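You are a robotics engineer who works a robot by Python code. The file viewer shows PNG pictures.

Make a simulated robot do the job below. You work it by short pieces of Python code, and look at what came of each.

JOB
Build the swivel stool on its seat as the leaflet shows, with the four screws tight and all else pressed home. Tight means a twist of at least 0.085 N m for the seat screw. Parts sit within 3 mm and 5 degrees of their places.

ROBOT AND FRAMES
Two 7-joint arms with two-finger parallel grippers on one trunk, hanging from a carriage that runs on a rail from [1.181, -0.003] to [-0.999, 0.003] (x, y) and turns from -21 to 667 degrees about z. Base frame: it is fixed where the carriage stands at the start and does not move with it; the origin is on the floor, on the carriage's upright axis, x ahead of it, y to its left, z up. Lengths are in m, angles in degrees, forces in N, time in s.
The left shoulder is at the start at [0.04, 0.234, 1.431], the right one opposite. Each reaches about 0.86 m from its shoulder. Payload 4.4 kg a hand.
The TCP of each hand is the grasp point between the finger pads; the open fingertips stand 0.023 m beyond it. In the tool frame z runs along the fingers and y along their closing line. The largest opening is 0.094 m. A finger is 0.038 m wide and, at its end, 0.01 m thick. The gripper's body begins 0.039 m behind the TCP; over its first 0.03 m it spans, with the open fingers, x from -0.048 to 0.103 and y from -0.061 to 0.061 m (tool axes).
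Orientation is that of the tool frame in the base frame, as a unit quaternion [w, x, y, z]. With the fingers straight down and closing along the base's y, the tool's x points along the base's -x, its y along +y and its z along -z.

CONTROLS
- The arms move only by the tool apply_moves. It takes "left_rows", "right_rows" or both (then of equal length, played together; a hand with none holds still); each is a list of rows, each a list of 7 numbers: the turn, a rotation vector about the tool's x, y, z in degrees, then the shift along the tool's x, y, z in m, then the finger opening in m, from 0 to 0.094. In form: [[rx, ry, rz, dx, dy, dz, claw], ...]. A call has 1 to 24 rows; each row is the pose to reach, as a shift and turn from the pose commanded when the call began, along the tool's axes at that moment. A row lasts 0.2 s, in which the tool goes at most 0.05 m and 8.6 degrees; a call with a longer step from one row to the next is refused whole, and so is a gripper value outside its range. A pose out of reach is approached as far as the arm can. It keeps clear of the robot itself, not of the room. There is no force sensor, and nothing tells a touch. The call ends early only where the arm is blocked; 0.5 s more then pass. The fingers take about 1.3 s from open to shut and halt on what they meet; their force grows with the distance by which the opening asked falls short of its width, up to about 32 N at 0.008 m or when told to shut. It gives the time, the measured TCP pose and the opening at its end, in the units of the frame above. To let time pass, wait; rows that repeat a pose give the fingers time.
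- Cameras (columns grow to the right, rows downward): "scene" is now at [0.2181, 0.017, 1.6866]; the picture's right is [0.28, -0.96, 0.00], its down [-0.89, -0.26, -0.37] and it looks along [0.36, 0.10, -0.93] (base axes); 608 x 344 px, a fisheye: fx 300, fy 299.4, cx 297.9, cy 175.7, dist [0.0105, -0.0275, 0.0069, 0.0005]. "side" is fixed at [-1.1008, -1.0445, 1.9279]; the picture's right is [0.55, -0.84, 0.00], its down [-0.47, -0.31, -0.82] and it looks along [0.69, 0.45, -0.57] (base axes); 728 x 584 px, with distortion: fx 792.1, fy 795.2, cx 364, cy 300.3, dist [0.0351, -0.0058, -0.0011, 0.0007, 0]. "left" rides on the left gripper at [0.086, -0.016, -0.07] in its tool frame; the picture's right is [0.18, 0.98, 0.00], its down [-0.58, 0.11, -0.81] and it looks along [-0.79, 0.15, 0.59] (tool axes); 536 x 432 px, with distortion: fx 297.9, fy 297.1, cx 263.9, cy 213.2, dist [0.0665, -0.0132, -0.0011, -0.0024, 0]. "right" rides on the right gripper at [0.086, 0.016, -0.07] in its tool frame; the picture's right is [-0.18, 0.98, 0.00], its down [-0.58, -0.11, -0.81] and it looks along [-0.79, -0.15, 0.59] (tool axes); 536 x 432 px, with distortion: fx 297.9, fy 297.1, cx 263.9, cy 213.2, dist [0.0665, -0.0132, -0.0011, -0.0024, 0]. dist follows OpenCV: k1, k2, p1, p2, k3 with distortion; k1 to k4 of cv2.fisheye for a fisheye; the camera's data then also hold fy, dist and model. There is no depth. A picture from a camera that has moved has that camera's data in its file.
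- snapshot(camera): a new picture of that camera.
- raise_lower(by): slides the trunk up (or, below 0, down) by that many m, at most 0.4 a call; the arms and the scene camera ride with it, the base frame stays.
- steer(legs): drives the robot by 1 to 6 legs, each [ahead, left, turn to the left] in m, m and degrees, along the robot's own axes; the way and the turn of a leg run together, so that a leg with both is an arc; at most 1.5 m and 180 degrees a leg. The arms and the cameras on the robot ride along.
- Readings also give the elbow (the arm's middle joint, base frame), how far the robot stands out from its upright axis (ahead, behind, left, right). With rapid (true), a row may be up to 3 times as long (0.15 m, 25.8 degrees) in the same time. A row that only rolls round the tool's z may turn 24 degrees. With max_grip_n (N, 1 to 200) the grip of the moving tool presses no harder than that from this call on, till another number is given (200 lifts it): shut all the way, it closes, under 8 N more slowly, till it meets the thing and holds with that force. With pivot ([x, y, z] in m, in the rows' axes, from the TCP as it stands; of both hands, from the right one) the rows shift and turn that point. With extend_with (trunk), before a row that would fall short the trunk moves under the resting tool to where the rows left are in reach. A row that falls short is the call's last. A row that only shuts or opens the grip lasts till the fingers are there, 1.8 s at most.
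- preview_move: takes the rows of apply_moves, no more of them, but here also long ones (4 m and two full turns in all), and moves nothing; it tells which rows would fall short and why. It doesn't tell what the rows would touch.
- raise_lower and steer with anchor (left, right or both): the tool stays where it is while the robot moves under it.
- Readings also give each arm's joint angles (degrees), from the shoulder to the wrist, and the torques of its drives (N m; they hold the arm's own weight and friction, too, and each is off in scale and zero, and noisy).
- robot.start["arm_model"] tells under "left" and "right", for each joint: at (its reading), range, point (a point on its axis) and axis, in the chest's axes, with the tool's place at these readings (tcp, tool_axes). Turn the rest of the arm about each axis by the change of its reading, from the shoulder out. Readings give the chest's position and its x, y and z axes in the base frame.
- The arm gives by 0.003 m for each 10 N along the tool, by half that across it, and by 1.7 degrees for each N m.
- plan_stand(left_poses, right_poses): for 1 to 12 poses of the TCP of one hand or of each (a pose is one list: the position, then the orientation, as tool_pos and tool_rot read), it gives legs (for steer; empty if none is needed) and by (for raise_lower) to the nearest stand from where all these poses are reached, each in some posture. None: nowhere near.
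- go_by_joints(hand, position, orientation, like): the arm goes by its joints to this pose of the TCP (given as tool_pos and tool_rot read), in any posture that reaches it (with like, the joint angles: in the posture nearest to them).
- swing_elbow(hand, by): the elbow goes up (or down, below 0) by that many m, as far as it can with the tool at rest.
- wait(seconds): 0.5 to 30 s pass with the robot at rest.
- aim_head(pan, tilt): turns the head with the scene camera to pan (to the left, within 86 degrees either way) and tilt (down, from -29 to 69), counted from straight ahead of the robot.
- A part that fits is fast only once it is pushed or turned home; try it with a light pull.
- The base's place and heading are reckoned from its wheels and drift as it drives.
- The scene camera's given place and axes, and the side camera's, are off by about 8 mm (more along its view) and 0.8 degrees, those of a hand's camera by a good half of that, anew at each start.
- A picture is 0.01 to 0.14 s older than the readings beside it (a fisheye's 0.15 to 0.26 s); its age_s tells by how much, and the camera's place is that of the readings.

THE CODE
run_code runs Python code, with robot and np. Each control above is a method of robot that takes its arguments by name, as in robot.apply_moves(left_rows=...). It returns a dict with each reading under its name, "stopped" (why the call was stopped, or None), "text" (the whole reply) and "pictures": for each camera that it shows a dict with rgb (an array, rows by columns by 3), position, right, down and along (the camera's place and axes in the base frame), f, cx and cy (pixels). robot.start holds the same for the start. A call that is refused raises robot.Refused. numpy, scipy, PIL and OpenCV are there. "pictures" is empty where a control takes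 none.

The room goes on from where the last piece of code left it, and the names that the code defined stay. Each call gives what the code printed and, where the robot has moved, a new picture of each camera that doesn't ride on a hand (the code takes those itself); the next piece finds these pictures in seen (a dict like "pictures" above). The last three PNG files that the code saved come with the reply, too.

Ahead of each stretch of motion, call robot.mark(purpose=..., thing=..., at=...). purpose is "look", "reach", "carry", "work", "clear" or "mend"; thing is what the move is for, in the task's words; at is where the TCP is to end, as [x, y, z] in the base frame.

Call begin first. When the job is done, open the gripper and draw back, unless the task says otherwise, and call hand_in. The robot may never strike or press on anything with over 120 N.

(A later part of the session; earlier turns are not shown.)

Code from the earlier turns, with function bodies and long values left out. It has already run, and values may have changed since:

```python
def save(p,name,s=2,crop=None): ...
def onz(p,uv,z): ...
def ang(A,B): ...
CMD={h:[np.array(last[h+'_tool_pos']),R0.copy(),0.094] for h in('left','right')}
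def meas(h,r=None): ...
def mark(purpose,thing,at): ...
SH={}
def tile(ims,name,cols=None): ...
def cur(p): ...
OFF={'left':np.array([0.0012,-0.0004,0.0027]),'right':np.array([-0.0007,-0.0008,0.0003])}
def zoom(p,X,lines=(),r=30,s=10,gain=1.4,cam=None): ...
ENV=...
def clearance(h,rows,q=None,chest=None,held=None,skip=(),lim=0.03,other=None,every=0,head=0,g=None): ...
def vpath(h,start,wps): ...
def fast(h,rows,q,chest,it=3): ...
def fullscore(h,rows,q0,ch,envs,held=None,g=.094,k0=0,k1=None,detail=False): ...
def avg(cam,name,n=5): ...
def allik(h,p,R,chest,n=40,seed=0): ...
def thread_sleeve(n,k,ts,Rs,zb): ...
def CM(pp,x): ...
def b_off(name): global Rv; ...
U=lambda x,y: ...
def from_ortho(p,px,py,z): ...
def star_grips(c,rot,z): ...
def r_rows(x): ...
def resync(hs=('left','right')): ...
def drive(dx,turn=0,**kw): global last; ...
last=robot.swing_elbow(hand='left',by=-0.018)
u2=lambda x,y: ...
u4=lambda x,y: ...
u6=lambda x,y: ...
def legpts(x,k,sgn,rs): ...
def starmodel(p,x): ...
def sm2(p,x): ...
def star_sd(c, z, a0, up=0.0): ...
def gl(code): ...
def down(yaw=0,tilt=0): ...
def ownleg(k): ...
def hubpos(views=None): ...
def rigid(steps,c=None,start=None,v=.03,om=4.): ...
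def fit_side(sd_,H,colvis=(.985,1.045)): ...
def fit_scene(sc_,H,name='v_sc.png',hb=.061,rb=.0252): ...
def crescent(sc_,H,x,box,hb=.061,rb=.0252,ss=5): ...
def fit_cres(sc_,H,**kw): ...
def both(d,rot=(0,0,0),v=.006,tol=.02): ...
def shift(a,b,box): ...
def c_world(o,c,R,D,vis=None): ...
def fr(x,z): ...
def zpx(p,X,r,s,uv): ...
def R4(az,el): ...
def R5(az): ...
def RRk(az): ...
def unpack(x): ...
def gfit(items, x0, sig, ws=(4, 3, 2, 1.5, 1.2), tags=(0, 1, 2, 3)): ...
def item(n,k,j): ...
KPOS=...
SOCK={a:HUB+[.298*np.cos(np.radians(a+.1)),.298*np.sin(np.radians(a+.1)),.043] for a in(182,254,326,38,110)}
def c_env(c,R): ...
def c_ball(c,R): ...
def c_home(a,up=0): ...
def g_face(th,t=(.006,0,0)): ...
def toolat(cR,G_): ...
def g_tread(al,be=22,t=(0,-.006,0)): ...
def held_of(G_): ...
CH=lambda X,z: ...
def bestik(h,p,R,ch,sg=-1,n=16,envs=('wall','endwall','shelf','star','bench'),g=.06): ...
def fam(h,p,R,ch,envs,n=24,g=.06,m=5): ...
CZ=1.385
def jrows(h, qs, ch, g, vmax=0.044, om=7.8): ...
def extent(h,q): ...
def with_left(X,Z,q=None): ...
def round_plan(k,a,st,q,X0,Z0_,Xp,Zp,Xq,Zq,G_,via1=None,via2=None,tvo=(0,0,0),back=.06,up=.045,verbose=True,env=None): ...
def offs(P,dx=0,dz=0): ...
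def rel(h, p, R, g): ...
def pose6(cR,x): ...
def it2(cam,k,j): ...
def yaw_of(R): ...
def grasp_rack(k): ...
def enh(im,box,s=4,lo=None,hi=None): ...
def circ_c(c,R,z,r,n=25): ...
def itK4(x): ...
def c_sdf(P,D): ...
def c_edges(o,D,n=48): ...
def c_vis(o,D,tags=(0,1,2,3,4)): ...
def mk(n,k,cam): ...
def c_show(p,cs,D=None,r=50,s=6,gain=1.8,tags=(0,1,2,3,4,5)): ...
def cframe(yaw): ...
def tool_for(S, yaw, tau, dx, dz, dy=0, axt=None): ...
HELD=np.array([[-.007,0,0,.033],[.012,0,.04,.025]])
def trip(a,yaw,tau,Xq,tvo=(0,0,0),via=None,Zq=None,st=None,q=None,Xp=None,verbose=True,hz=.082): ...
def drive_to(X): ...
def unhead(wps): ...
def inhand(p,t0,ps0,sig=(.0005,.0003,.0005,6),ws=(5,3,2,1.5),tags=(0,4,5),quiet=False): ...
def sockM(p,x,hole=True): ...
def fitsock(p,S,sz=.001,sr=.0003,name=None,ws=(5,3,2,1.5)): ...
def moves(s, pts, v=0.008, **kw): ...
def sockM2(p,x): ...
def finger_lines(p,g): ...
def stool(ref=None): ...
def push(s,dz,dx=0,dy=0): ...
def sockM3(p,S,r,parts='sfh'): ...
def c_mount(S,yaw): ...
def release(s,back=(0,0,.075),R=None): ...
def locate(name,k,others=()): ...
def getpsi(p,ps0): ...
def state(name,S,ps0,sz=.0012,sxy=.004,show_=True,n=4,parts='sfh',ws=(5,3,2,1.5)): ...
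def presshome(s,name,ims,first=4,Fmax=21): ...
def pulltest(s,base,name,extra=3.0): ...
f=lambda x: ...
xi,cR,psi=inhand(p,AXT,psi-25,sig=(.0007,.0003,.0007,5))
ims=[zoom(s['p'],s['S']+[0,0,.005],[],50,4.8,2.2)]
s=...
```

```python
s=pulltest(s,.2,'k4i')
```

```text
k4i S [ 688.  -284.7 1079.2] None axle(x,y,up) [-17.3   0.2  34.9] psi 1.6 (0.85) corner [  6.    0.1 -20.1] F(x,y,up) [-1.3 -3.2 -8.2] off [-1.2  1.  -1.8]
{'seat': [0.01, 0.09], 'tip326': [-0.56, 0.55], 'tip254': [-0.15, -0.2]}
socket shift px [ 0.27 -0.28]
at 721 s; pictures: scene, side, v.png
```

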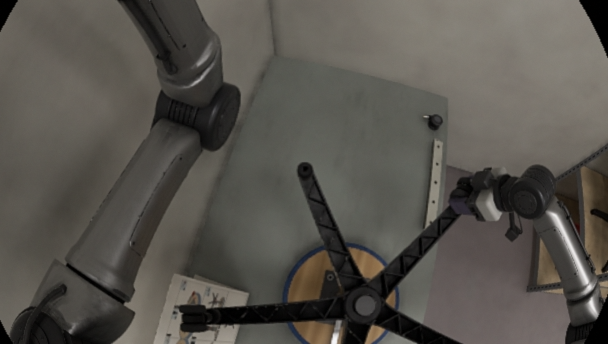

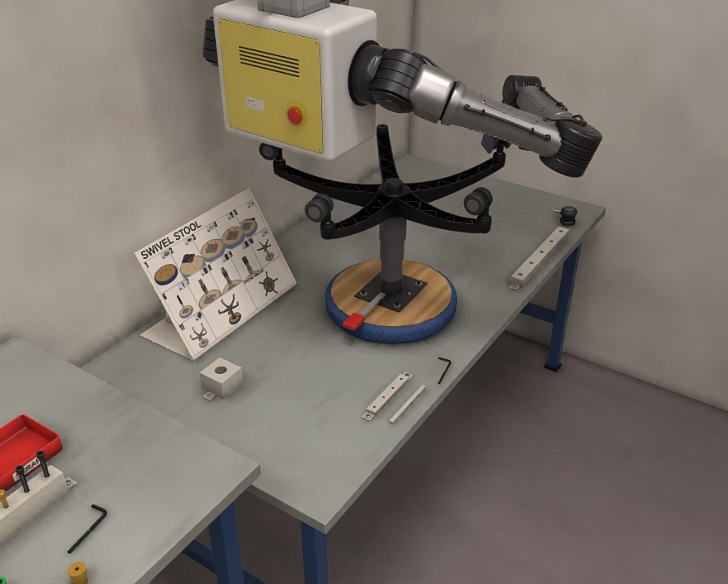

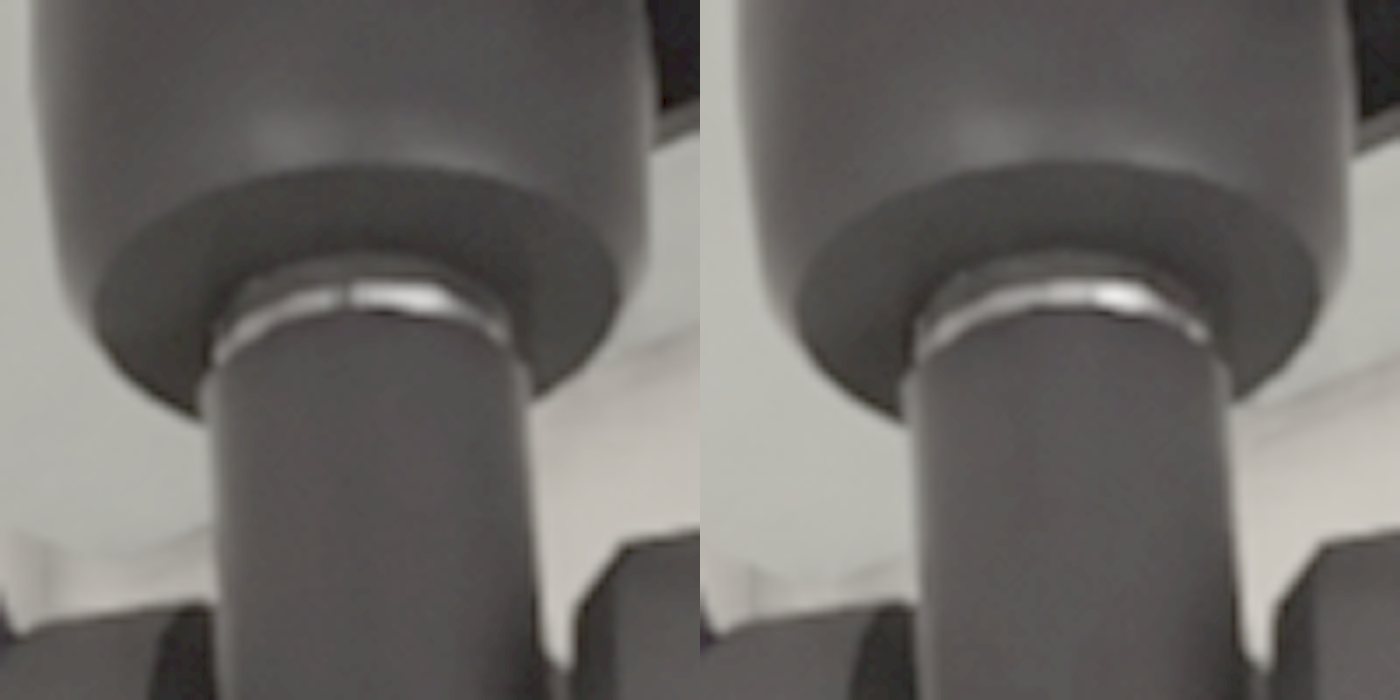

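```python
ENV['M326']=c_ball(*c_mount(s['S'],65));S326=s['S'].copy();s4=s
print('wall foot',[onz(cur(SH['k3_scene']),(u/3+300,v/3+120),0.) for u,v in((440,355),(560,385),(680,413))])
def g_tread(al,be=33,up=.008,back=.005):
    a,b=np.radians([al,be]);w=np.array([np.sin(b),0,np.cos(b)]);y=np.array([0,1.,0]);return -up*y-back*w,fr(-np.sin(a)*y+np.cos(a)*w,np.cos(a)*y+np.sin(a)*w)
h='right';Xn=last['chest position'][0];pR,RR_=meas(h);qR=np.array(last['right_joint angles']);print(qR)
st=[pR+[-.06,-.01,.085],RR_,.064];r0=vpath(h,[pR,RR_,.064],[(pR+[0,0,.06],RR_,.064),tuple(st)]);q=fast(h,r0,qR,CH(Xn,CZ))[0][-1];print(np.round(q),extent(h,q)[0])
for al in(50,42):
  for Xp in(.78,.82):
    G_=g_tread(al);g=toolat(KPOS['K5'],G_);hv=(g[0]-g[1][:,2]*.06+[0,0,.012],g[1],.07);with_left(Xp,CZ)
    r1=vpath(h,offs(st,Xp-Xn),[hv,(g[0],g[1],.07)])
    sc=fullscore(h,r1,q,CH(Xp,CZ),['endwall','shelf','star','M326','larm'],g=.07,detail=True)
    print(al,Xp,len(r1),'mar %.0f step %.0f'%(sc[2],sc[3]),np.round(sc[4][-1]),{e:round(v*1e3) for e,v in sc[5].items() if v<.08},'roll',round(ang(g[1],RR_)))
print(np.round(sc[4][::2]))
```

```text
wall foot [array([ 1.3854, -0.7616,  0.    ]), array([ 1.3827, -1.0666,  0.    ]), array([ 1.3815, -1.4335,  0.    ])]
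[ 48.1  61.8 -58.  115.2  78.3 -68.7 -19. ]
[ 51.  73. -53. 129.  87. -72. -13.] [ 0.462 -0.242  0.034]
50 0.78 26 mar 14 step 10 [  34.   39. -110.   45.   26.   40. -155.] {'shelf': 35} roll 178
50 0.82 26 mar 13 step 8 [  21.   44.  -87.   52.    4.   35. -150.] {'endwall': 50, 'shelf': 32} roll 178
42 0.78 26 mar -119 step 33 [  12.   39.  -51.   52.  124.  -35. -291.] {'shelf': 37} roll 178
42 0.82 26 mar -4 step 22 [  43.   42. -130.   59.   53.   31. -174.] {'endwall': 49, 'shelf': 34} roll 178
[[  50.   73.  -53.  129.   86.  -71.  -16.]
 [  46.   76.  -56.  130.   80.  -65.  -31.]
 [  41.   77.  -59.  130.   73.  -57.  -46.]
 [  37.   78.  -62.  129.   66.  -49.  -61.]
 [  33.   79.  -66.  126.   61.  -41.  -76.]
 [  30.   78.  -70.  122.   56.  -32.  -91.]
 [  28.   77.  -74.  117.   54.  -24. -108.]
 [  29.   75.  -80.  111.   56.  -16. -128.]
 [  37.   72.  -94.  104.   66.   -6. -153.]
 [  57.   65. -126.   96.   68.   10. -164.]
 [  55.   60. -131.   87.   59.   19. -168.]
 [  51.   55. -132.   77.   52.   26. -174.]
 [  44.   44. -131.   63.   52.   30. -175.]]
at 721 s; pictures: none, as the robot has not moved
```

```python
ENV['endwall']=lambda P:1.365-P[:,0]
G5=g_tread(50);g=toolat(KPOS['K5'],G5);hv=(g[0]-g[1][:,2]*.055+[0,0,.012],g[1],.07);Xp=.82
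def ik_near(h,p,R,q,ch): return fast(h,[(p,R)]*3,q,ch,it=6)[0][-1]
qh=ik_near(h,hv[0],hv[1],np.array([22,52,-85,65,4,30,-148.]),CH(Xp,CZ));print('hover',np.round(qh))
with_left(Xp,CZ);w1=jrows(h,[q,qh],CH(Xp,CZ),.07);r1=vpath(h,offs(st,Xp-Xn),w1)
Q1=clearance(h,r1+vpath(h,hv,[(g[0],g[1],.07)]),q,CH(Xp,CZ),lim=.06);print(np.round(Q1[::3]))
def tool5(S,yaw,dx,dz,dy=0,G_=None):
    G_=G_ or G5;F=cframe(yaw);A=np.array(S)+F[:,0]*dx+F[:,1]*dy+[0,0,dz];return A+F@G_[0],F@G_[1]
for yaw in(-75,-60,-45,-30):
  for dx in(.38,):
    Xq=SOCK[38][0]-dx;p5=tool5(SOCK[38],yaw,.02,.075);with_left(Xq,CZ)
    qq_=ik_near(h,*p5,np.array([55,20,-62,115,70,-60,-30.]),CH(Xq,CZ))
    print('yaw',yaw,'dx',dx);clearance(h,[p5+(.05,)]+[tool5(SOCK[38],yaw,x_,z_)+(.05,) for x_,z_ in((.024,.051),(0,.054),(-.02,.045),(-.02,.032))],qq_,CH(Xq,CZ),lim=.06)
```

```text
hover [  20.   55.  -86.   66.    4.   33. -149.]
right 28 rows; end q [  18.   44.  -79.   52.   -5.   35. -145.] elb [ 0.96 -0.47  1.11] short 0.000 margin [83. 67. 68. 16. 79. 45. 27.] max step 8.0
   close: [('finger', 'endwall', -28, 8), ('cam', 'endwall', -4, 10), ('finger', 'bench', 3, 27), ('body', 'endwall', 4, 7), ('body', 'crack', 9, 27), ('finger', 'K5', 10, 26), ('finger', 'crack', 12, 27), ('body', 'K5', 15, 27), ('conn', 'crack', 18, 27), ('conn', 'bench', 26, 27), ('conn', 'K5', 32, 27), ('body', 'bench', 36, 27), ('wrist', 'K5', 39, 27), ('conn', 'endwall', 46, 6), ('elbow', 'shelf', 46, 0), ('wrist', 'endwall', 59, 7), ('wrist', 'crack', 60, 27), ('fore', 'K5', 60, 27)]
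[[  50.   73.  -53.  128.   85.  -70.  -16.]
 [  44.   69.  -57.  117.   71.  -53.  -39.]
 [  39.   67.  -62.  108.   59.  -38.  -59.]
 [  36.   65.  -67.  100.   49.  -24.  -77.]
 [  34.   63.  -73.   92.   37.  -11.  -91.]
 [  30.   61.  -76.   85.   25.    1. -104.]
 [  24.   58.  -76.   78.   13.   12. -118.]
 [  20.   56.  -77.   71.    3.   24. -133.]
 [  17.   55.  -79.   66.   -4.   33. -144.]
 [  18.   44.  -79.   52.   -5.   35. -145.]]
yaw -75 dx 0.38
right 5 rows; end q [ 33.  22. -66. 130.  16. -75.  79.] elb [ 0.54 -0.35  1.09] short 0.000 margin [ 99.  37.  79.  13. 146.  30.  91.] max step 4.0
   close: [('finger', 'star', 5, 1), ('elbow', 'star', 8, 0), ('upper', 'star', 23, 0), ('elbow', 'M326', 29, 0), ('fore', 'star', 35, 4), ('fore', 'M326', 43, 3), ('upper', 'M326', 44, 0), ('cam', 'star', 49, 4), ('body', 'star', 57, 1)]
yaw -60 dx 0.38
right 5 rows; end q [ 35.  25. -63. 127.  33. -66.  63.] elb [ 0.55 -0.37  1.11] short 0.000 margin [101.  41.  82.  14. 130.  39. 104.] max step 3.0
   close: [('finger', 'star', 5, 1), ('fore', 'M326', 26, 3), ('elbow', 'star', 28, 0), ('elbow', 'M326', 32, 0), ('upper', 'star', 43, 0), ('fore', 'star', 43, 4), ('cam', 'star', 47, 4), ('upper', 'M326', 47, 0), ('body', 'star', 57, 1)]
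yaw -45 dx 0.38
right 5 rows; end q [ 37.  26. -61. 122.  51. -62.  43.] elb [ 0.56 -0.37  1.12] short 0.000 margin [103.  43.  84.  17. 112.  45. 121.] max step 4.0
   close: [('finger', 'star', 5, 1), ('fore', 'M326', 11, 3), ('elbow', 'M326', 36, 0), ('fore', 'star', 38, 4), ('elbow', 'star', 41, 0), ('cam', 'star', 48, 4), ('upper', 'M326', 51, 0), ('upper', 'star', 56, 0), ('body', 'star', 57, 1)]
yaw -30 dx 0.38
right 5 rows; end q [ 40.  24. -59. 116.  68. -64.  22.] elb [ 0.57 -0.36  1.12] short 0.000 margin [105.  44.  86.  21.  95.  46. 139.] max step 4.0
   close: [('fore', 'M326', -6, 3), ('finger', 'star', 5, 1), ('fore', 'star', 28, 4), ('elbow', 'M326', 34, 0), ('elbow', 'star', 42, 0), ('upper', 'M326', 49, 0), ('body', 'star', 57, 1), ('upper', 'star', 57, 0)]
at 721 s; pictures: none, as the robot has not moved
```

```python
import inspect
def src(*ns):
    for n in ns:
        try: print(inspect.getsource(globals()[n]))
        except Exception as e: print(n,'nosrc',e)
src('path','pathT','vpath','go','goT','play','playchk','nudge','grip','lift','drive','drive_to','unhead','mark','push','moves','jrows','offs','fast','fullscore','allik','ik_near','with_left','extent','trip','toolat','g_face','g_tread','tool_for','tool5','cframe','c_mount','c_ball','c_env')
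```

```text
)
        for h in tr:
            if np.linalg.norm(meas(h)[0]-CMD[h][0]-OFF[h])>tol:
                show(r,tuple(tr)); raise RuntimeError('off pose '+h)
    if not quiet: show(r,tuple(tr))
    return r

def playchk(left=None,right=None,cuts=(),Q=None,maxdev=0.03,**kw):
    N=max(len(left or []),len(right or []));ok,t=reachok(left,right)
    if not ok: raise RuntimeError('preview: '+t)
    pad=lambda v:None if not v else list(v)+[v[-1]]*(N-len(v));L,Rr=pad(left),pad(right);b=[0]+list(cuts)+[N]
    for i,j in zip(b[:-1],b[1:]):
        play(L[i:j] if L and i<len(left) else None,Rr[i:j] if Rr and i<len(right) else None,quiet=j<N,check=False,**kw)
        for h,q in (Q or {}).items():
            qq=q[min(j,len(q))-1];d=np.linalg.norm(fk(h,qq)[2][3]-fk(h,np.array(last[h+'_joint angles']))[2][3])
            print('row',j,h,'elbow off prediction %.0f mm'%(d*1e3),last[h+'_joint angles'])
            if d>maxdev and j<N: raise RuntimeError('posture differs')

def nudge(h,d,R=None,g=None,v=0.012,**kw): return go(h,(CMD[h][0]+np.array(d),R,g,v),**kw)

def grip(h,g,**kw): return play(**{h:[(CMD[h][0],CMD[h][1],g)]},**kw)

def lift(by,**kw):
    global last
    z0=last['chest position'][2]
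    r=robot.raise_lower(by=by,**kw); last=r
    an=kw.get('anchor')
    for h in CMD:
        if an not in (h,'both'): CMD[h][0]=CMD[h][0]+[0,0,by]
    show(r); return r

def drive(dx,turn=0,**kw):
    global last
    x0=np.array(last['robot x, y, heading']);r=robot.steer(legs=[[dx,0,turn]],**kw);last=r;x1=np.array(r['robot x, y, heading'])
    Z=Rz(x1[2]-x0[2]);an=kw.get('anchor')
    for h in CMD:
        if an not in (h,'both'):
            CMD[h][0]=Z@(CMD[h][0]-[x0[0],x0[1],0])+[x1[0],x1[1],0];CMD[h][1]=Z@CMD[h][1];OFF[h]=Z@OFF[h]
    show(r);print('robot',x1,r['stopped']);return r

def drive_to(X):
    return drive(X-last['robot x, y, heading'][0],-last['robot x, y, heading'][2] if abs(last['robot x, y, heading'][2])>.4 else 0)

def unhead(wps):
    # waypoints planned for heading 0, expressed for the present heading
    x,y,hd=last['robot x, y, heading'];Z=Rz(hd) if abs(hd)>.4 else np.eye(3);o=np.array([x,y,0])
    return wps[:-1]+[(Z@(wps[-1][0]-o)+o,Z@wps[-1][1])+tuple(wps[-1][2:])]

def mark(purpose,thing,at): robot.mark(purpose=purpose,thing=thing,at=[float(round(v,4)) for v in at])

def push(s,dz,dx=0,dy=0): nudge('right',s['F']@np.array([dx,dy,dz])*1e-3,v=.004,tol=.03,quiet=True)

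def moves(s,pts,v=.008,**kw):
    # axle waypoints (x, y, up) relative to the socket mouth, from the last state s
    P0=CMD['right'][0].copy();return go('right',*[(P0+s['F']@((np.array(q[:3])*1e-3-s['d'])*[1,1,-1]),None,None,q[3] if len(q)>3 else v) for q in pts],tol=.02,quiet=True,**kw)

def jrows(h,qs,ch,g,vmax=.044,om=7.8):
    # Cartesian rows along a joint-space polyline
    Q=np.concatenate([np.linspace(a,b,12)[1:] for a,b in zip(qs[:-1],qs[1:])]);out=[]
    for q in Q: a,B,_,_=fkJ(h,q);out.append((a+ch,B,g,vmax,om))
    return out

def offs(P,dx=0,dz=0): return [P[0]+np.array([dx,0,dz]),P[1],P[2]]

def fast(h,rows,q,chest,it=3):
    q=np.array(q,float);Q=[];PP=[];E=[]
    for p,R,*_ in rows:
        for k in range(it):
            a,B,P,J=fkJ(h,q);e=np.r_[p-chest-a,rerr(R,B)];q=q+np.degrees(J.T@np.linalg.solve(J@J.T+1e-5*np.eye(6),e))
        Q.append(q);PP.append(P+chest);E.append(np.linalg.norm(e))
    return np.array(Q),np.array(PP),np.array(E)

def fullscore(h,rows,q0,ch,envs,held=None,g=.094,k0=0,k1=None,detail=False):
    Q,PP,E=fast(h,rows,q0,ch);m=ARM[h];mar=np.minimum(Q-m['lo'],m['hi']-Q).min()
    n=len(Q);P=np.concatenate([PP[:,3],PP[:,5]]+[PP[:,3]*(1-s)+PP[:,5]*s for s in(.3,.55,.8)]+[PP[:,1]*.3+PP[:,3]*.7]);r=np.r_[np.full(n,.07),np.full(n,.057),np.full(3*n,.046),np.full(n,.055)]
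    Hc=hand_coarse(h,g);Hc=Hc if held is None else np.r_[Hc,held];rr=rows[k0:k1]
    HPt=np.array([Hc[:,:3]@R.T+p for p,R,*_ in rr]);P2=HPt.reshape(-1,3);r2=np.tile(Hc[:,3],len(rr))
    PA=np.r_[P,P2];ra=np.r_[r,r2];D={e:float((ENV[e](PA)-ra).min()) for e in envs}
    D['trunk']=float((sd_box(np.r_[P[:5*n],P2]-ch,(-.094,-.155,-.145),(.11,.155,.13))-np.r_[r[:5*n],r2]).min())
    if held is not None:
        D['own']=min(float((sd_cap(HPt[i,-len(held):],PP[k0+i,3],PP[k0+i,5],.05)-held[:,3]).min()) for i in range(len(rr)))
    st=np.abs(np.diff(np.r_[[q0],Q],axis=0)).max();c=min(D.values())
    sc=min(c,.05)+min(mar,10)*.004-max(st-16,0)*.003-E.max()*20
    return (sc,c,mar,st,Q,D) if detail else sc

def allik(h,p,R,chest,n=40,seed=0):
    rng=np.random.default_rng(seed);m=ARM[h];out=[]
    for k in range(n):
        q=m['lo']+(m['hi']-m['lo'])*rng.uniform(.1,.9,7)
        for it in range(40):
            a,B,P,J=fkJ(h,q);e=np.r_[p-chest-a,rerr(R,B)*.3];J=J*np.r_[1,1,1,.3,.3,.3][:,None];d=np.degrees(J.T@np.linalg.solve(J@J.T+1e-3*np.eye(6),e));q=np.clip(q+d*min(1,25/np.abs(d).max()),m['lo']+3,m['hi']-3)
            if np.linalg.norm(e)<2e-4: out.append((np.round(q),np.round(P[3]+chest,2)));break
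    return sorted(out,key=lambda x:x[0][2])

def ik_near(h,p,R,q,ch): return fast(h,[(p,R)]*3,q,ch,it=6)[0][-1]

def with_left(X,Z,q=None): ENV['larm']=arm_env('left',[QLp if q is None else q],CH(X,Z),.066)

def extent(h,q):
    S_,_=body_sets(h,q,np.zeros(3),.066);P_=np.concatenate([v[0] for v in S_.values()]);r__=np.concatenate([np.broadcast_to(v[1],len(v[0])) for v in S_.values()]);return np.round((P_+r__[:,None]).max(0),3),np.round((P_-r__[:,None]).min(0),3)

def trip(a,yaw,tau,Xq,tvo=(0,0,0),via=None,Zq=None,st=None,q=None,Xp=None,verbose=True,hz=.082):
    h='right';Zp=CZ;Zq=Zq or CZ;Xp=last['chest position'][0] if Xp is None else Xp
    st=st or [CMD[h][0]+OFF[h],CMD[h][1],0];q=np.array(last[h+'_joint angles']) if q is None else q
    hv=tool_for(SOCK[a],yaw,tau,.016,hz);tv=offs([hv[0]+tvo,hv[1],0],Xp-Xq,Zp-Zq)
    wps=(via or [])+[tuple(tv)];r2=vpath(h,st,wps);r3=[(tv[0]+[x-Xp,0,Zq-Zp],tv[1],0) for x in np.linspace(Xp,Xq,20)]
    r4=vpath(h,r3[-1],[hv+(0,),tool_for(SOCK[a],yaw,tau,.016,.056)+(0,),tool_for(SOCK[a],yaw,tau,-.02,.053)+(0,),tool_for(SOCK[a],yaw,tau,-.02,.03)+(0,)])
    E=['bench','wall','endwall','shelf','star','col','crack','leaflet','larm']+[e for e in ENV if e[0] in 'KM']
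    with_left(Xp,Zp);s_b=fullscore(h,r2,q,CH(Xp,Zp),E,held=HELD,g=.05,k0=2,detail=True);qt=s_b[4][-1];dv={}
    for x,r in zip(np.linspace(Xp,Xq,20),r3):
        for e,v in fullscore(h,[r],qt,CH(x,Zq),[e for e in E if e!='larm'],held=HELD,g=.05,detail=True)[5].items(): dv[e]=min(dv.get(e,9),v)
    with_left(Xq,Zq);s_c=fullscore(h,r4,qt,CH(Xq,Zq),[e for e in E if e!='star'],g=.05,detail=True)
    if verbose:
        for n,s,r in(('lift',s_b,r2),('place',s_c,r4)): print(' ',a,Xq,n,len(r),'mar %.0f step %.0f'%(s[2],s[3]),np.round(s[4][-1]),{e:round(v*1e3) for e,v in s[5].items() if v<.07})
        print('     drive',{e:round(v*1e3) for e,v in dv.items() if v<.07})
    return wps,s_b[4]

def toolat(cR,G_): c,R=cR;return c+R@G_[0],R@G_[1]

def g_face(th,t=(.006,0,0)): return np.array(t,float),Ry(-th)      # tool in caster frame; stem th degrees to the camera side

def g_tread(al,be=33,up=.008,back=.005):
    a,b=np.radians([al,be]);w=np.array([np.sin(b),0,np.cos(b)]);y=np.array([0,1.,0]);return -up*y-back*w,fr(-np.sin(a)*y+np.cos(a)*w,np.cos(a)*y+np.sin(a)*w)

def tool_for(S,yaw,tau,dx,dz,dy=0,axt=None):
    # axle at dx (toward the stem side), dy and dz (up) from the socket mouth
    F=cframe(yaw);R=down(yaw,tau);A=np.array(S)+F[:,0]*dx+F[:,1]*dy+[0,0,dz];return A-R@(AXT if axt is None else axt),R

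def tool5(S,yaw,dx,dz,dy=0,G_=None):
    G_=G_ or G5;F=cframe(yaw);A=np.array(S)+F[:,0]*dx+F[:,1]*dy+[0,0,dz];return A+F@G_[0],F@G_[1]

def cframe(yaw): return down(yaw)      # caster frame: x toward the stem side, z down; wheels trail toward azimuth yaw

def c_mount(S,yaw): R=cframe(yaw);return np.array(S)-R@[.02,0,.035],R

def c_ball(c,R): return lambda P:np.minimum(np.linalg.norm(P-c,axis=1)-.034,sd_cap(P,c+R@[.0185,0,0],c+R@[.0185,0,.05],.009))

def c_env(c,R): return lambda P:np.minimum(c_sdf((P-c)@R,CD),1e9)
at 721 s; pictures: none, as the robot has not moved
```

```python
p=avg('side','sdA',3);save(p,'a.png',2)
p=avg('scene','scA',3);save(p,'b.png',2)
p=avg('right','rA',3);save(p,'c.png',2)
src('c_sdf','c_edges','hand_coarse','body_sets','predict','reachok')
print(last['robot x, y, heading'],last['chest position'],last.get('head pan, tilt'))
```

```text
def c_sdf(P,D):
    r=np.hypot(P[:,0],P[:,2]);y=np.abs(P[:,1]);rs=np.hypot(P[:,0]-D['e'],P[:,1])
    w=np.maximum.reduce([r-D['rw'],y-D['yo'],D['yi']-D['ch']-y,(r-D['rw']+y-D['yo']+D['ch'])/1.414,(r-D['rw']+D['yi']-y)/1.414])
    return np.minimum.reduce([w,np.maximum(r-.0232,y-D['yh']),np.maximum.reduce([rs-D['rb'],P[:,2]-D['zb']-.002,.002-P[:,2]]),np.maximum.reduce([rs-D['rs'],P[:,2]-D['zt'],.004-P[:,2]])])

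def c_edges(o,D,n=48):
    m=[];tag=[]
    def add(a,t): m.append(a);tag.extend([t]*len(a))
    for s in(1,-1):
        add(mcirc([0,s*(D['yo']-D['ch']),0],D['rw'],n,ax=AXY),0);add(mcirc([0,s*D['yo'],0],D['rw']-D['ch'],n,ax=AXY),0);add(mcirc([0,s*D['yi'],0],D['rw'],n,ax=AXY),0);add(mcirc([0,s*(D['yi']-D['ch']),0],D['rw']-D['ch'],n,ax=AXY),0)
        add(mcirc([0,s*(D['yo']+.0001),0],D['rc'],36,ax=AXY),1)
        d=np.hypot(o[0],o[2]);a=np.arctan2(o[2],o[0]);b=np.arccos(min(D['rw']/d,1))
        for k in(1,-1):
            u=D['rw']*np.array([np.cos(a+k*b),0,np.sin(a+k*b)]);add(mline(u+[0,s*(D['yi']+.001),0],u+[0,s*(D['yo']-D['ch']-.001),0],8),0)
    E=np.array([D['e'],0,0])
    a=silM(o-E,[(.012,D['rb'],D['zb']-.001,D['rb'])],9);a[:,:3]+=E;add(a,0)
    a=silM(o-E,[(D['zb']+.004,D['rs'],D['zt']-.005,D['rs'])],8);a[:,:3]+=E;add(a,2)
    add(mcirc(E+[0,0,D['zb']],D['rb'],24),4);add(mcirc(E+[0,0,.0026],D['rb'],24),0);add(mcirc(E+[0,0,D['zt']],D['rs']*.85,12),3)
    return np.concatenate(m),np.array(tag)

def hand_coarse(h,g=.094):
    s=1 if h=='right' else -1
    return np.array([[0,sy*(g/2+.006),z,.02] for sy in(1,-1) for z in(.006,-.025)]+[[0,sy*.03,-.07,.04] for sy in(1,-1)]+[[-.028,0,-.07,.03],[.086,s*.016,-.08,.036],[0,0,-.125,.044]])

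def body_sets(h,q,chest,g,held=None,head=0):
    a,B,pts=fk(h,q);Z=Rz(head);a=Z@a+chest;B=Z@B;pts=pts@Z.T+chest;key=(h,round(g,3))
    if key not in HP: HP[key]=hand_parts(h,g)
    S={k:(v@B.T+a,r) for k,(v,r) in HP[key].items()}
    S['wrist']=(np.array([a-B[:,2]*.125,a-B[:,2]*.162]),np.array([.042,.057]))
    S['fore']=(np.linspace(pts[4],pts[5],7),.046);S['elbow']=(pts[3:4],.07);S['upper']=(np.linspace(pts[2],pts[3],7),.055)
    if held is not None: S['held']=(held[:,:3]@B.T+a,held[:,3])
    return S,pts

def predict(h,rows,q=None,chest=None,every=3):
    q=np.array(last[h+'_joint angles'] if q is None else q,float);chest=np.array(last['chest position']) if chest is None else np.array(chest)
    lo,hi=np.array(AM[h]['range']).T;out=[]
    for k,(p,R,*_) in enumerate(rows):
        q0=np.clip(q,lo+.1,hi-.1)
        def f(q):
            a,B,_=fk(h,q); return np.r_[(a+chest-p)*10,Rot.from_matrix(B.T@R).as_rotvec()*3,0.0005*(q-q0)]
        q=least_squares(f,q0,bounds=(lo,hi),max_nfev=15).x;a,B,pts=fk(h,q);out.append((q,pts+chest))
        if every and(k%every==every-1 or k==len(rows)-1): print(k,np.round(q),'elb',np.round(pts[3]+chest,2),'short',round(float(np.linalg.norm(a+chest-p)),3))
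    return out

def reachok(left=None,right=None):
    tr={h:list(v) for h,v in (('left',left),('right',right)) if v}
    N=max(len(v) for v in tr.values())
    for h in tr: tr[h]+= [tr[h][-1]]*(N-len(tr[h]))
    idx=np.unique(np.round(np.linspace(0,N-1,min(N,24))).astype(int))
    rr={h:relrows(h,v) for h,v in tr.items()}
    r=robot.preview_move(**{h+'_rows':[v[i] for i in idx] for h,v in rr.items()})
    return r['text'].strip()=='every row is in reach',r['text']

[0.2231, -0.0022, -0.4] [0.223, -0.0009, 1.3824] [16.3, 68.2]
at 721 s; pictures: a.png, b.png, c.png
```

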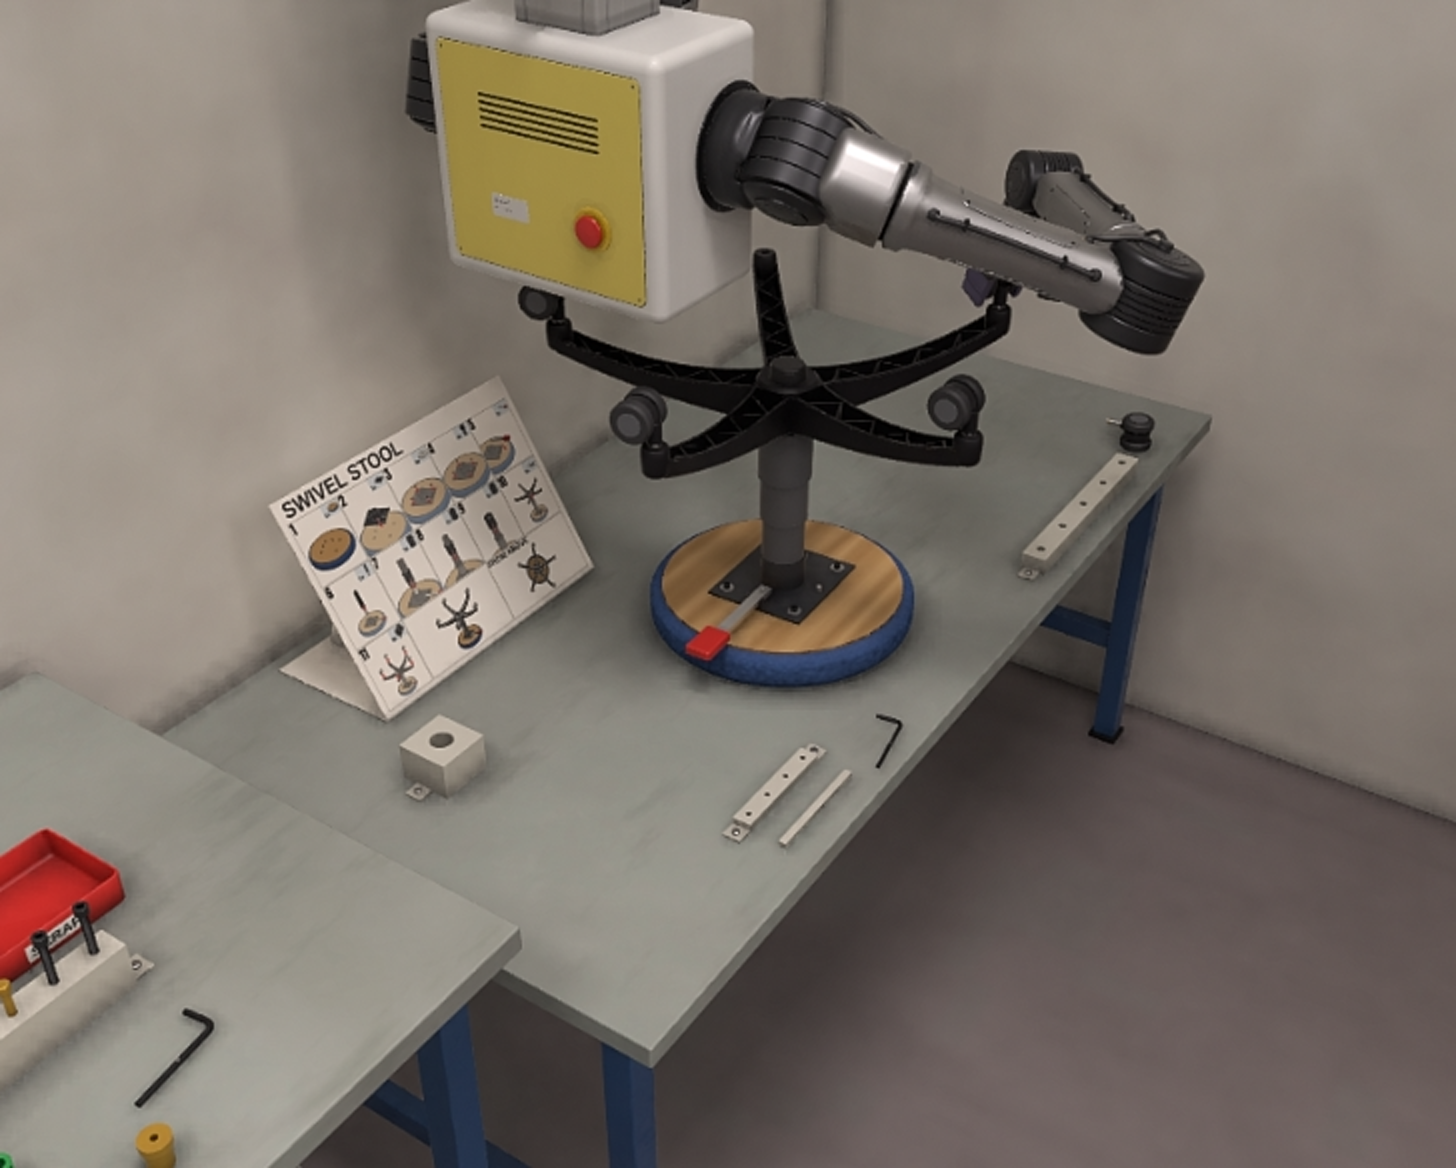

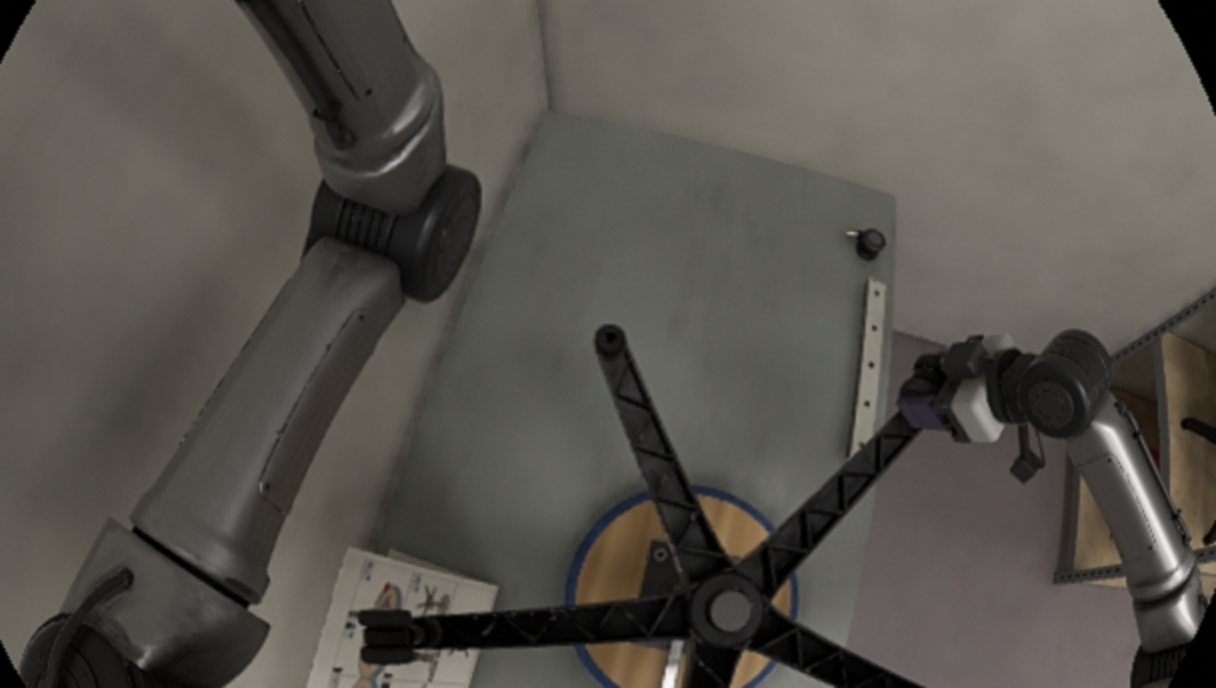

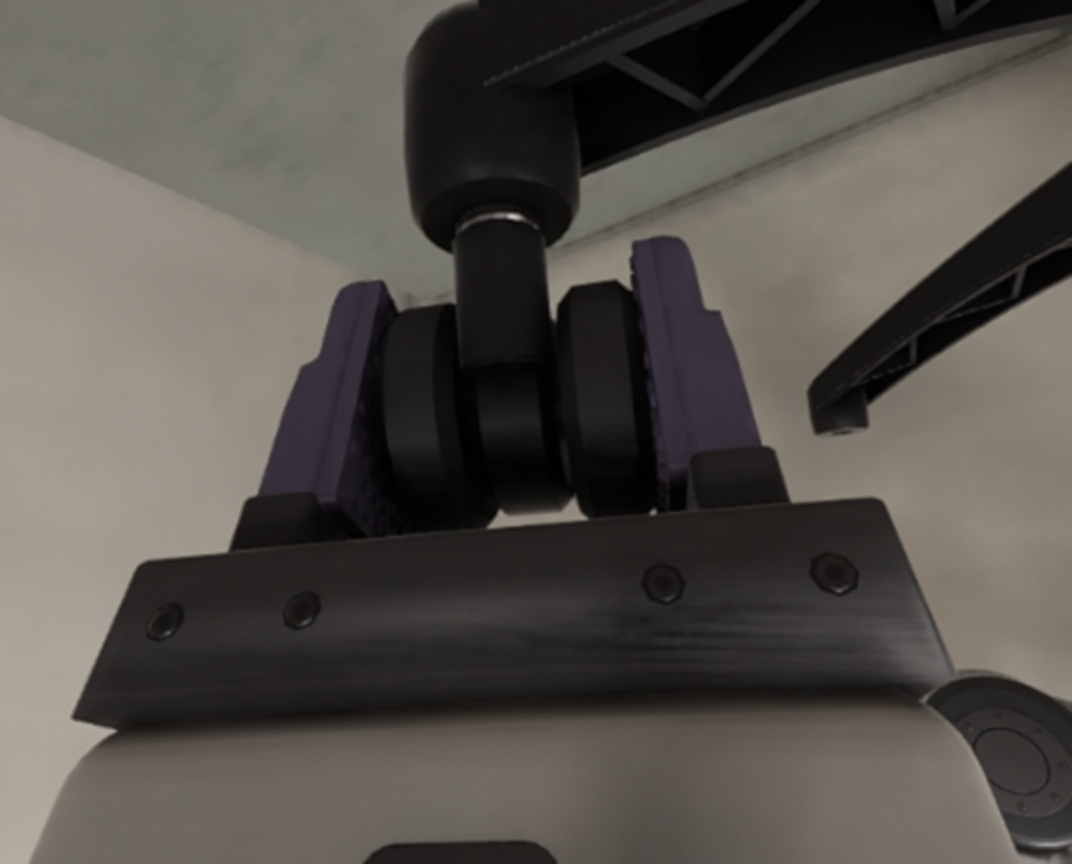

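```python
h='right';qnow=np.array(last['right_joint angles']);X0=last['chest position'][0]
st_rel=[CMD[h][0]+OFF[h]+[-.06,-.01,.085],CMD[h][1],.064]
r0=vpath(h,[CMD[h][0]+OFF[h],CMD[h][1],.064],[(CMD[h][0]+[0,0,.05],None,None),(st_rel[0],None,None)])
q_rel=fast(h,r0,qnow,CH(X0,CZ))[0][-1];print(np.round(q_rel))
EA=['bench','wall','endwall','shelf','star','col','crack','leaflet','M110','M182','M254','M326','seat']
def drvchk(P,q,Xa,Xb,Z,held=None,g=.07,E=EA):
    dv={}
    for x in np.linspace(Xa,Xb,24):
        for e,v in fullscore(h,[(P[0]+[x-Xa,0,0],P[1],g)],q,CH(x,Z),E,held=held,g=g,detail=True)[5].items(): dv[e]=min(dv.get(e,9),v)
    return dv
fm=lambda D,l=.08:{e:round(v*1e3) for e,v in D.items() if v<l}
print('drive',fm(drvchk(st_rel,q_rel,X0,.8,CZ)))
for al in(40,45,50):
  G=g_tread(al);P=toolat(KPOS['K5'],G)
  for Xp in(.74,.78,.82):
    hv=(P[0]-P[1][:,2]*.055+[0,0,.012],P[1],.07)
    st=offs(st_rel,Xp-X0);r1=vpath(h,st,[hv,(P[0],P[1],.07)])
    with_left(Xp,CZ);sc=fullscore(h,r1,q_rel,CH(Xp,CZ),EA+['larm'],g=.07,k1=len(r1)-3,detail=True)
    print(al,Xp,len(r1),'mar %.0f step %.0f'%(sc[2],sc[3]),np.round(sc[4][-1]),fm(sc[5]))
print(np.round(sc[4]))
print(HELD)
```

```text
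[ 51.  73. -53. 129.  87. -72. -13.]
drive {'shelf': 45, 'M326': 29}
40 0.74 26 mar -117 step 20 [  18.   35.  -53.   45.  121.  -38. -289.] {'bench': 74, 'shelf': 40, 'crack': 54}
40 0.78 26 mar -116 step 25 [  13.   40.  -55.   54.  123.  -33. -288.] {'bench': 74, 'shelf': 38, 'crack': 55}
40 0.82 26 mar -119 step 67 [   9.   44.  -58.   61.  129.  -28. -291.] {'bench': 74, 'endwall': 78, 'shelf': 35, 'crack': 55}
45 0.74 26 mar -125 step 29 [  17.   33.  -47.   40.  125.  -43. -297.] {'bench': 72, 'shelf': 39, 'crack': 52}
45 0.78 26 mar 4 step 30 [  43.   37. -132.   50.   49.   37. -164.] {'bench': 72, 'shelf': 36, 'crack': 52}
45 0.82 26 mar 6 step 10 [  35.   44. -115.   57.   35.   31. -165.] {'bench': 72, 'endwall': 78, 'shelf': 34, 'crack': 52}
50 0.74 26 mar 11 step 22 [  41.   30. -136.   33.   49.   49. -155.] {'bench': 69, 'shelf': 38, 'crack': 49}
50 0.78 26 mar 14 step 10 [  34.   39. -110.   45.   26.   40. -155.] {'bench': 69, 'shelf': 35, 'crack': 49}
50 0.82 26 mar 13 step 8 [  22.   44.  -87.   52.    5.   35. -150.] {'bench': 69, 'endwall': 78, 'shelf': 33, 'crack': 49}
[[  51.   73.  -53.  129.   86.  -71.  -16.]
 [  48.   75.  -54.  130.   82.  -68.  -22.]
 [  46.   76.  -56.  131.   78.  -64.  -30.]
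 [  43.   77.  -57.  131.   74.  -60.  -37.]
 [  41.   78.  -59.  131.   70.  -55.  -43.]
 [  38.   79.  -61.  130.   66.  -51.  -50.]
 [  36.   79.  -63.  130.   62.  -46.  -57.]
 [  34.   79.  -65.  128.   57.  -42.  -63.]
 [  32.   79.  -66.  127.   53.  -37.  -69.]
 [  30.   79.  -68.  125.   49.  -32.  -76.]
 [  28.   79.  -70.  123.   46.  -27.  -82.]
 [  27.   78.  -72.  120.   43.  -22.  -88.]
 [  26.   77.  -74.  117.   40.  -17.  -95.]
 [  26.   76.  -76.  114.   38.  -12. -101.]
 [  26.   75.  -80.  110.   35.   -7. -108.]
 [  27.   73.  -83.  106.   33.   -2. -113.]
 [  28.   72.  -86.  102.   29.    3. -118.]
 [  27.   70.  -87.   97.   25.    7. -122.]
 [  26.   68.  -88.   93.   21.   12. -126.]
 [  25.   66.  -88.   88.   17.   16. -131.]
 [  24.   63.  -88.   82.   14.   20. -135.]
 [  23.   60.  -88.   77.   11.   25. -140.]
 [  22.   58.  -87.   71.    7.   29. -146.]
 [  21.   53.  -87.   64.    5.   32. -149.]
 [  22.   47.  -87.   56.    5.   34. -150.]
 [  22.   44.  -87.   52.    5.   35. -150.]]
[[-0.007  0.     0.     0.033]
 [ 0.012  0.     0.04   0.025]]
at 721 s; pictures: none, as the robot has not moved
```

```python
G5=g_tread(50);P5=toolat(KPOS['K5'],G5);Xp=.82;qpick=np.array([22,44,-87,52,5,35,-150.]);qpick=ik_near(h,*P5,qpick,CH(Xp,CZ))
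# held spheres in tool axes
def held5(G=G5):
    t,R=G;pts=[(0,0,0,.034),(-.005,0,.04,.026)]
    return np.array([np.r_[R.T@(np.array(p[:3])-t),p[3]] for p in pts])
H5=held5()
def trip5(yaw,Xq,Zq,Xp=Xp,q=qpick,P=P5,via=None,hz=.085,verbose=False,G=None):
    S=SOCK[38];hv=tool5(S,yaw,.016,hz,G_=G);tv=offs([hv[0],hv[1],0],Xp-Xq,CZ-Zq)
    wps=[(P[0]+[0,0,.06],P[1],0)]+(via or [])+[tuple(tv)];r2=vpath(h,[P[0],P[1],0],wps)
    with_left(Xp,CZ);sb=fullscore(h,r2,q,CH(Xp,CZ),EA+['larm'],held=H5,g=.05,k0=3,detail=True);qt=sb[4][-1]
    st=offs(tv,0,Zq-CZ);dv=drvchk(st,qt,Xp,Xq,Zq,H5,.05)
    r4=vpath(h,[hv[0],hv[1],0],[tool5(S,yaw,.022,.056,G_=G)+(0,),tool5(S,yaw,-.02,.053,G_=G)+(0,),tool5(S,yaw,-.02,.03,G_=G)+(0,)])
    with_left(Xq,Zq);sc=fullscore(h,r4,qt,CH(Xq,Zq),[e for e in EA if e!='star']+['larm'],g=.05,detail=True)
    Q,PP,E=fast(h,r4,qt,CH(Xq,Zq));arm=np.concatenate([PP[:,3]*(1-s)+PP[:,5]*s for s in np.linspace(0,1,6)]);cs=(ENV['star'](arm)-.06).min()
    c=min(sb[1],min(dv.values()),sc[1],cs)
    if verbose: print(yaw,Xq,Zq,'n',len(r2),'c %.0f'%(c*1e3),'mar %.0f/%.0f step %.0f'%(sb[2],sc[2],sb[3]),np.round(Q[-1]),'elb',np.round(PP[-1,3],2),'lift',fm(sb[5],.05),'drv',fm(dv,.05),'pl',fm(sc[5],.06),'star %.0f'%(cs*1e3))
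    return c,min(sb[2],sc[2]),sb[3],wps,sb[4]
import time;t0=time.time()
for yaw in(-45,-60,-75,-90,-110):
  for Xq in(.2,.3):
    for Zq in(1.385,1.5):
        trip5(yaw,Xq,Zq,verbose=True)
print(time.time()-t0)
```

```text
-45 0.2 1.385 n 22 c 15 mar -14/-17 step 11 [ 102.   16. -135.  105.  -30.   -6. -189.] elb [ 0.6  -0.31  1.44] lift {'endwall': 40} drv {'endwall': 40, 'star': 15} pl {} star 126
-45 0.2 1.5 n 22 c 15 mar -19/-22 step 11 [  84.   15. -132.   93.  -37.   -5. -194.] elb [ 0.6  -0.31  1.44] lift {'endwall': 40} drv {'endwall': 40, 'star': 15} pl {} star 126
-45 0.3 1.385 n 22 c 15 mar -29/-31 step 12 [ 104.   14. -138.  123.  -14.  -23. -203.] elb [ 0.7  -0.3   1.45] lift {} drv {'star': 15} pl {} star 126
-45 0.3 1.5 n 22 c 15 mar -36/-36 step 11 [  86.   14. -138.  110.  -23.  -23. -208.] elb [ 0.71 -0.31  1.45] lift {} drv {'star': 15} pl {} star 126
-60 0.2 1.385 n 21 c 15 mar -23/-25 step 11 [ 105.   12. -138.  111.   -8.  -23. -197.] elb [ 0.6  -0.29  1.46] lift {'endwall': 45} drv {'endwall': 45, 'star': 15} pl {} star 126
-60 0.2 1.5 n 21 c 15 mar -28/-28 step 11 [  87.   12. -137.   99.  -17.  -24. -200.] elb [ 0.61 -0.29  1.46] lift {'endwall': 45} drv {'endwall': 45, 'star': 15} pl {} star 126
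-60 0.3 1.385 n 21 c 15 mar -39/-41 step 12 [  99.   16. -132.  128.    2.  -41. -213.] elb [ 0.71 -0.31  1.42] lift {} drv {'star': 15} pl {} star 126
-60 0.3 1.5 n 21 c 15 mar -44/-44 step 11 [  80.   16. -133.  115.  -10.  -39. -216.] elb [ 0.7  -0.32  1.42] lift {} drv {'star': 15} pl {} star 126
-75 0.2 1.385 n 19 c 15 mar -30/-30 step 12 [ 102.   12. -135.  116.    7.  -40. -202.] elb [ 0.61 -0.29  1.44] lift {'endwall': 41} drv {'endwall': 41, 'star': 15} pl {} star 122
-75 0.2 1.5 n 19 c 15 mar -34/-33 step 12 [  84.   12. -134.  103.   -4.  -40. -205.] elb [ 0.61 -0.29  1.44] lift {'endwall': 41} drv {'endwall': 41, 'star': 15} pl {} star 122
-75 0.3 1.385 n 19 c 15 mar -43/-43 step 12 [  90.   17. -125.  131.    9.  -60. -215.] elb [ 0.71 -0.32  1.37] lift {} drv {'star': 15} pl {} star 122
-75 0.3 1.5 n 19 c 15 mar -47/-47 step 12 [  73.   17. -126.  118.   -5.  -56. -218.] elb [ 0.68 -0.32  1.38] lift {} drv {'star': 15} pl {} star 122
-90 0.2 1.385 n 18 c 15 mar -32/-32 step 12 [  98.   11. -129.  118.   17.  -57. -202.] elb [ 0.61 -0.28  1.42] lift {'endwall': 37} drv {'endwall': 37, 'star': 15} pl {'larm': 56} star 121
-90 0.2 1.5 n 18 c 15 mar -35/-34 step 12 [  80.   11. -129.  105.    4.  -56. -204.] elb [ 0.6  -0.28  1.42] lift {'endwall': 37} drv {'endwall': 37, 'star': 15} pl {} star 121
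-90 0.3 1.385 n 18 c 15 mar -40/-40 step 12 [  84.   14. -119.  132.   13.  -79. -211.] elb [ 0.71 -0.3   1.33] lift {} drv {'star': 15} pl {} star 121
-90 0.3 1.5 n 18 c 15 mar -45/-44 step 12 [  67.   15. -121.  118.   -2.  -73. -214.] elb [ 0.67 -0.31  1.34] lift {} drv {'star': 15} pl {} star 121
-110 0.2 1.385 n 17 c 15 mar -28/-28 step 12 [  93.    7. -122.  116.   26.  -78. -196.] elb [ 0.62 -0.25  1.39] lift {'endwall': 32, 'larm': 37} drv {'endwall': 32, 'star': 15} pl {'larm': 42} star 123
-110 0.2 1.5 n 17 c 15 mar -30/-29 step 12 [  76.    7. -125.  104.   12.  -75. -198.] elb [ 0.6  -0.25  1.39] lift {'endwall': 32} drv {'endwall': 32, 'star': 15} pl {} star 123
-110 0.3 1.385 n 17 c 15 mar -31/-31 step 12 [  78.    7. -114.  129.   19. -100. -200.] elb [ 0.7  -0.25  1.3 ] lift {} drv {'star': 15} pl {'larm': 59} star 123
-110 0.3 1.5 n 17 c 15 mar -36/-36 step 12 [  62.    9. -118.  116.    2.  -93. -205.] elb [ 0.66 -0.27  1.31] lift {} drv {'star': 15} pl {} star 123
3.1009485721588135
at 721 s; pictures: none, as the robot has not moved
```

```python
for yaw in(-30,-45,-60,-75,-90):
  for Xq,Zq in((.25,1.385),(.25,1.5)):
    P=tool5(SOCK[38],yaw,-.02,.034);sol=allik(h,*P,CH(Xq,Zq),n=60);out=[]
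    for q,e in sol:
        if q[4]>-60 and q[4]<140:
            sc=fullscore(h,[P+(.05,)],q,CH(Xq,Zq),['M326','M254','M110','wall'],g=.05,detail=True)
            out.append((q,e,sc[1]))
    print(yaw,Xq,Zq)
    l=-999
    for q,e,c in out:
        if q[2]-l>12: print('    ',q,e,round(c*1e3));l=q[2]
```

```text
-30 0.25 1.385
     [ 103.   15. -136.  108.   39.    6.   93.] [ 0.65 -0.31  1.45] 126
     [  92.   24. -120.  108.  107.  -13.   16.] [ 0.64 -0.36  1.38] 111
     [ 72.  29. -95. 108.  88. -34.  23.] [ 0.61 -0.39  1.28] 66
     [ 48.  25. -65. 108.  76. -58.  18.] [ 0.56 -0.37  1.16] 36
     [ 25.   6. -32. 108.  59. -89.   5.] [ 0.47 -0.25  1.06] 65
     [  18.  -11.  -17.  108.   45. -105.   -8.] [ 0.43 -0.16  1.05] 115
-30 0.25 1.5
     [  89.   11. -140.   96.   63.   10.   61.] [ 0.66 -0.29  1.47] 126
     [  79.   20. -124.   96.  -55.    8.  169.] [ 0.64 -0.34  1.42] 121
     [  68.   25. -107.   96.   96.  -21.    8.] [ 0.61 -0.36  1.36] 103
     [ 57.  26. -92.  96.  86. -32.   8.] [ 0.58 -0.37  1.31] 85
     [ 18.   6. -33.  96.  56. -79. -10.] [ 0.43 -0.25  1.15] 48
     [ 12.  -8. -17.  96.  44. -92. -21.] [ 0.39 -0.18  1.14] 110
-45 0.25 1.385
     [  99.   19. -131.  115.    7.  -13.  130.] [ 0.65 -0.34  1.42] 125
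     [  89.   26. -117.  115.   43.  -20.   87.] [ 0.64 -0.37  1.36] 106
     [ 53.  29. -74. 115.  59. -49.  46.] [ 0.57 -0.39  1.19] 50
     [ 19.   3. -30. 115.  45. -87.  15.] [ 0.44 -0.24  1.04] 64
     [  12.  -14.  -16.  115.   33. -101.   -1.] [ 0.39 -0.13  1.04] 128
-45 0.25 1.5
     [  81.   19. -128.  103.   -3.  -13.  127.] [ 0.65 -0.33  1.43] 126
     [ 47.  28. -82. 103.  56. -36.  38.] [ 0.55 -0.38  1.27] 84
     [ 33.  24. -64. 103.  55. -48.  26.] [ 0.49 -0.36  1.21] 65
     [ 10.   3. -29. 103.  43. -75.  -0.] [ 0.38 -0.24  1.14] 46
     [  5. -11. -15. 103.  34. -86. -14.] [ 0.35 -0.15  1.14] 128
-60 0.25 1.385
     [  84.   27. -113.  120.   24.  -37.  110.] [ 0.63 -0.38  1.34] 103
     [ 63.  30. -89. 120.  35. -47.  83.] [ 0.59 -0.4   1.23] 71
     [ 45.  27. -69. 120.  38. -59.  65.] [ 0.54 -0.38  1.15] 63
     [ 13.  -2. -28. 120.  29. -87.  23.] [ 0.4  -0.21  1.03] 80
-60 0.25 1.5
     [  86.   13. -136.  108.  -14.  -32.  154.] [ 0.66 -0.3   1.45] 145
     [  73.   23. -118.  108.    6.  -31.  119.] [ 0.62 -0.36  1.38] 125
     [ 50.  28. -90. 108.  26. -38.  78.] [ 0.55 -0.39  1.28] 98
     [  2.  -5. -23. 108.  28. -73.   6.] [ 0.33 -0.19  1.13] 91
-75 0.25 1.385
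     [  99.   14. -131.  124.    9.  -49.  153.] [ 0.66 -0.3   1.42] 156
     [  82.   24. -112.  124.   17.  -54.  127.] [ 0.64 -0.36  1.32] 111
     [ 59.  27. -87. 124.  21. -62. 100.] [ 0.59 -0.38  1.21] 66
     [ 38.  23. -65. 124.  22. -71.  78.] [ 0.52 -0.35  1.11] 50
     [  5.  -9. -28. 124.  11. -86.  27.] [ 0.35 -0.16  1.02] 115
-75 0.25 1.5
     [  86.    9. -138.  112.   -6.  -49.  161.] [ 0.66 -0.27  1.45] 167
     [  68.   22. -114.  112.    2.  -48.  127.] [ 0.61 -0.35  1.35] 128
     [ 47.  27. -90. 112.   9. -50.  99.] [ 0.55 -0.37  1.26] 112
     [ 23.  21. -62. 112.  14. -56.  67.] [ 0.45 -0.34  1.18] 10
     [ -7. -17. -17. 112.  11. -69.   6.] [ 0.28 -0.11  1.14] 141
-90 0.25 1.385
     [  88.   16. -119.  125.   16.  -69.  148.] [ 0.66 -0.31  1.36] 137
     [  72.   22. -103.  125.   15.  -74.  129.] [ 0.63 -0.34  1.26] 79
     [ 56.  23. -87. 125.  13. -78. 113.] [ 0.59 -0.35  1.19] 52
     [ 37.  19. -68. 125.   8. -82.  93.] [ 0.52 -0.33  1.1 ] 56
     [ -2. -19. -28. 125.  -8. -82.  30.] [ 0.3  -0.1   1.03] 87
-90 0.25 1.5
     [  76.   13. -126.  113.    2.  -65.  152.] [ 0.64 -0.29  1.39] 160
     [  63.   20. -112.  113.    1.  -65.  135.] [ 0.61 -0.33  1.33] 129
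     [ 51.  23. -97. 113.  -0. -65. 120.] [ 0.56 -0.35  1.27] 115
     [ 31.  21. -75. 113.  -2. -65.  98.] [ 0.48 -0.34  1.2 ] 52
     [ 10.  11. -51. 113.  -3. -64.  69.] [ 0.38 -0.28  1.14] 1
     [ -9. -14. -25. 113.  -4. -61.  28.] [ 0.26 -0.13  1.14] 136
at 721 s; pictures: none, as the robot has not moved
```

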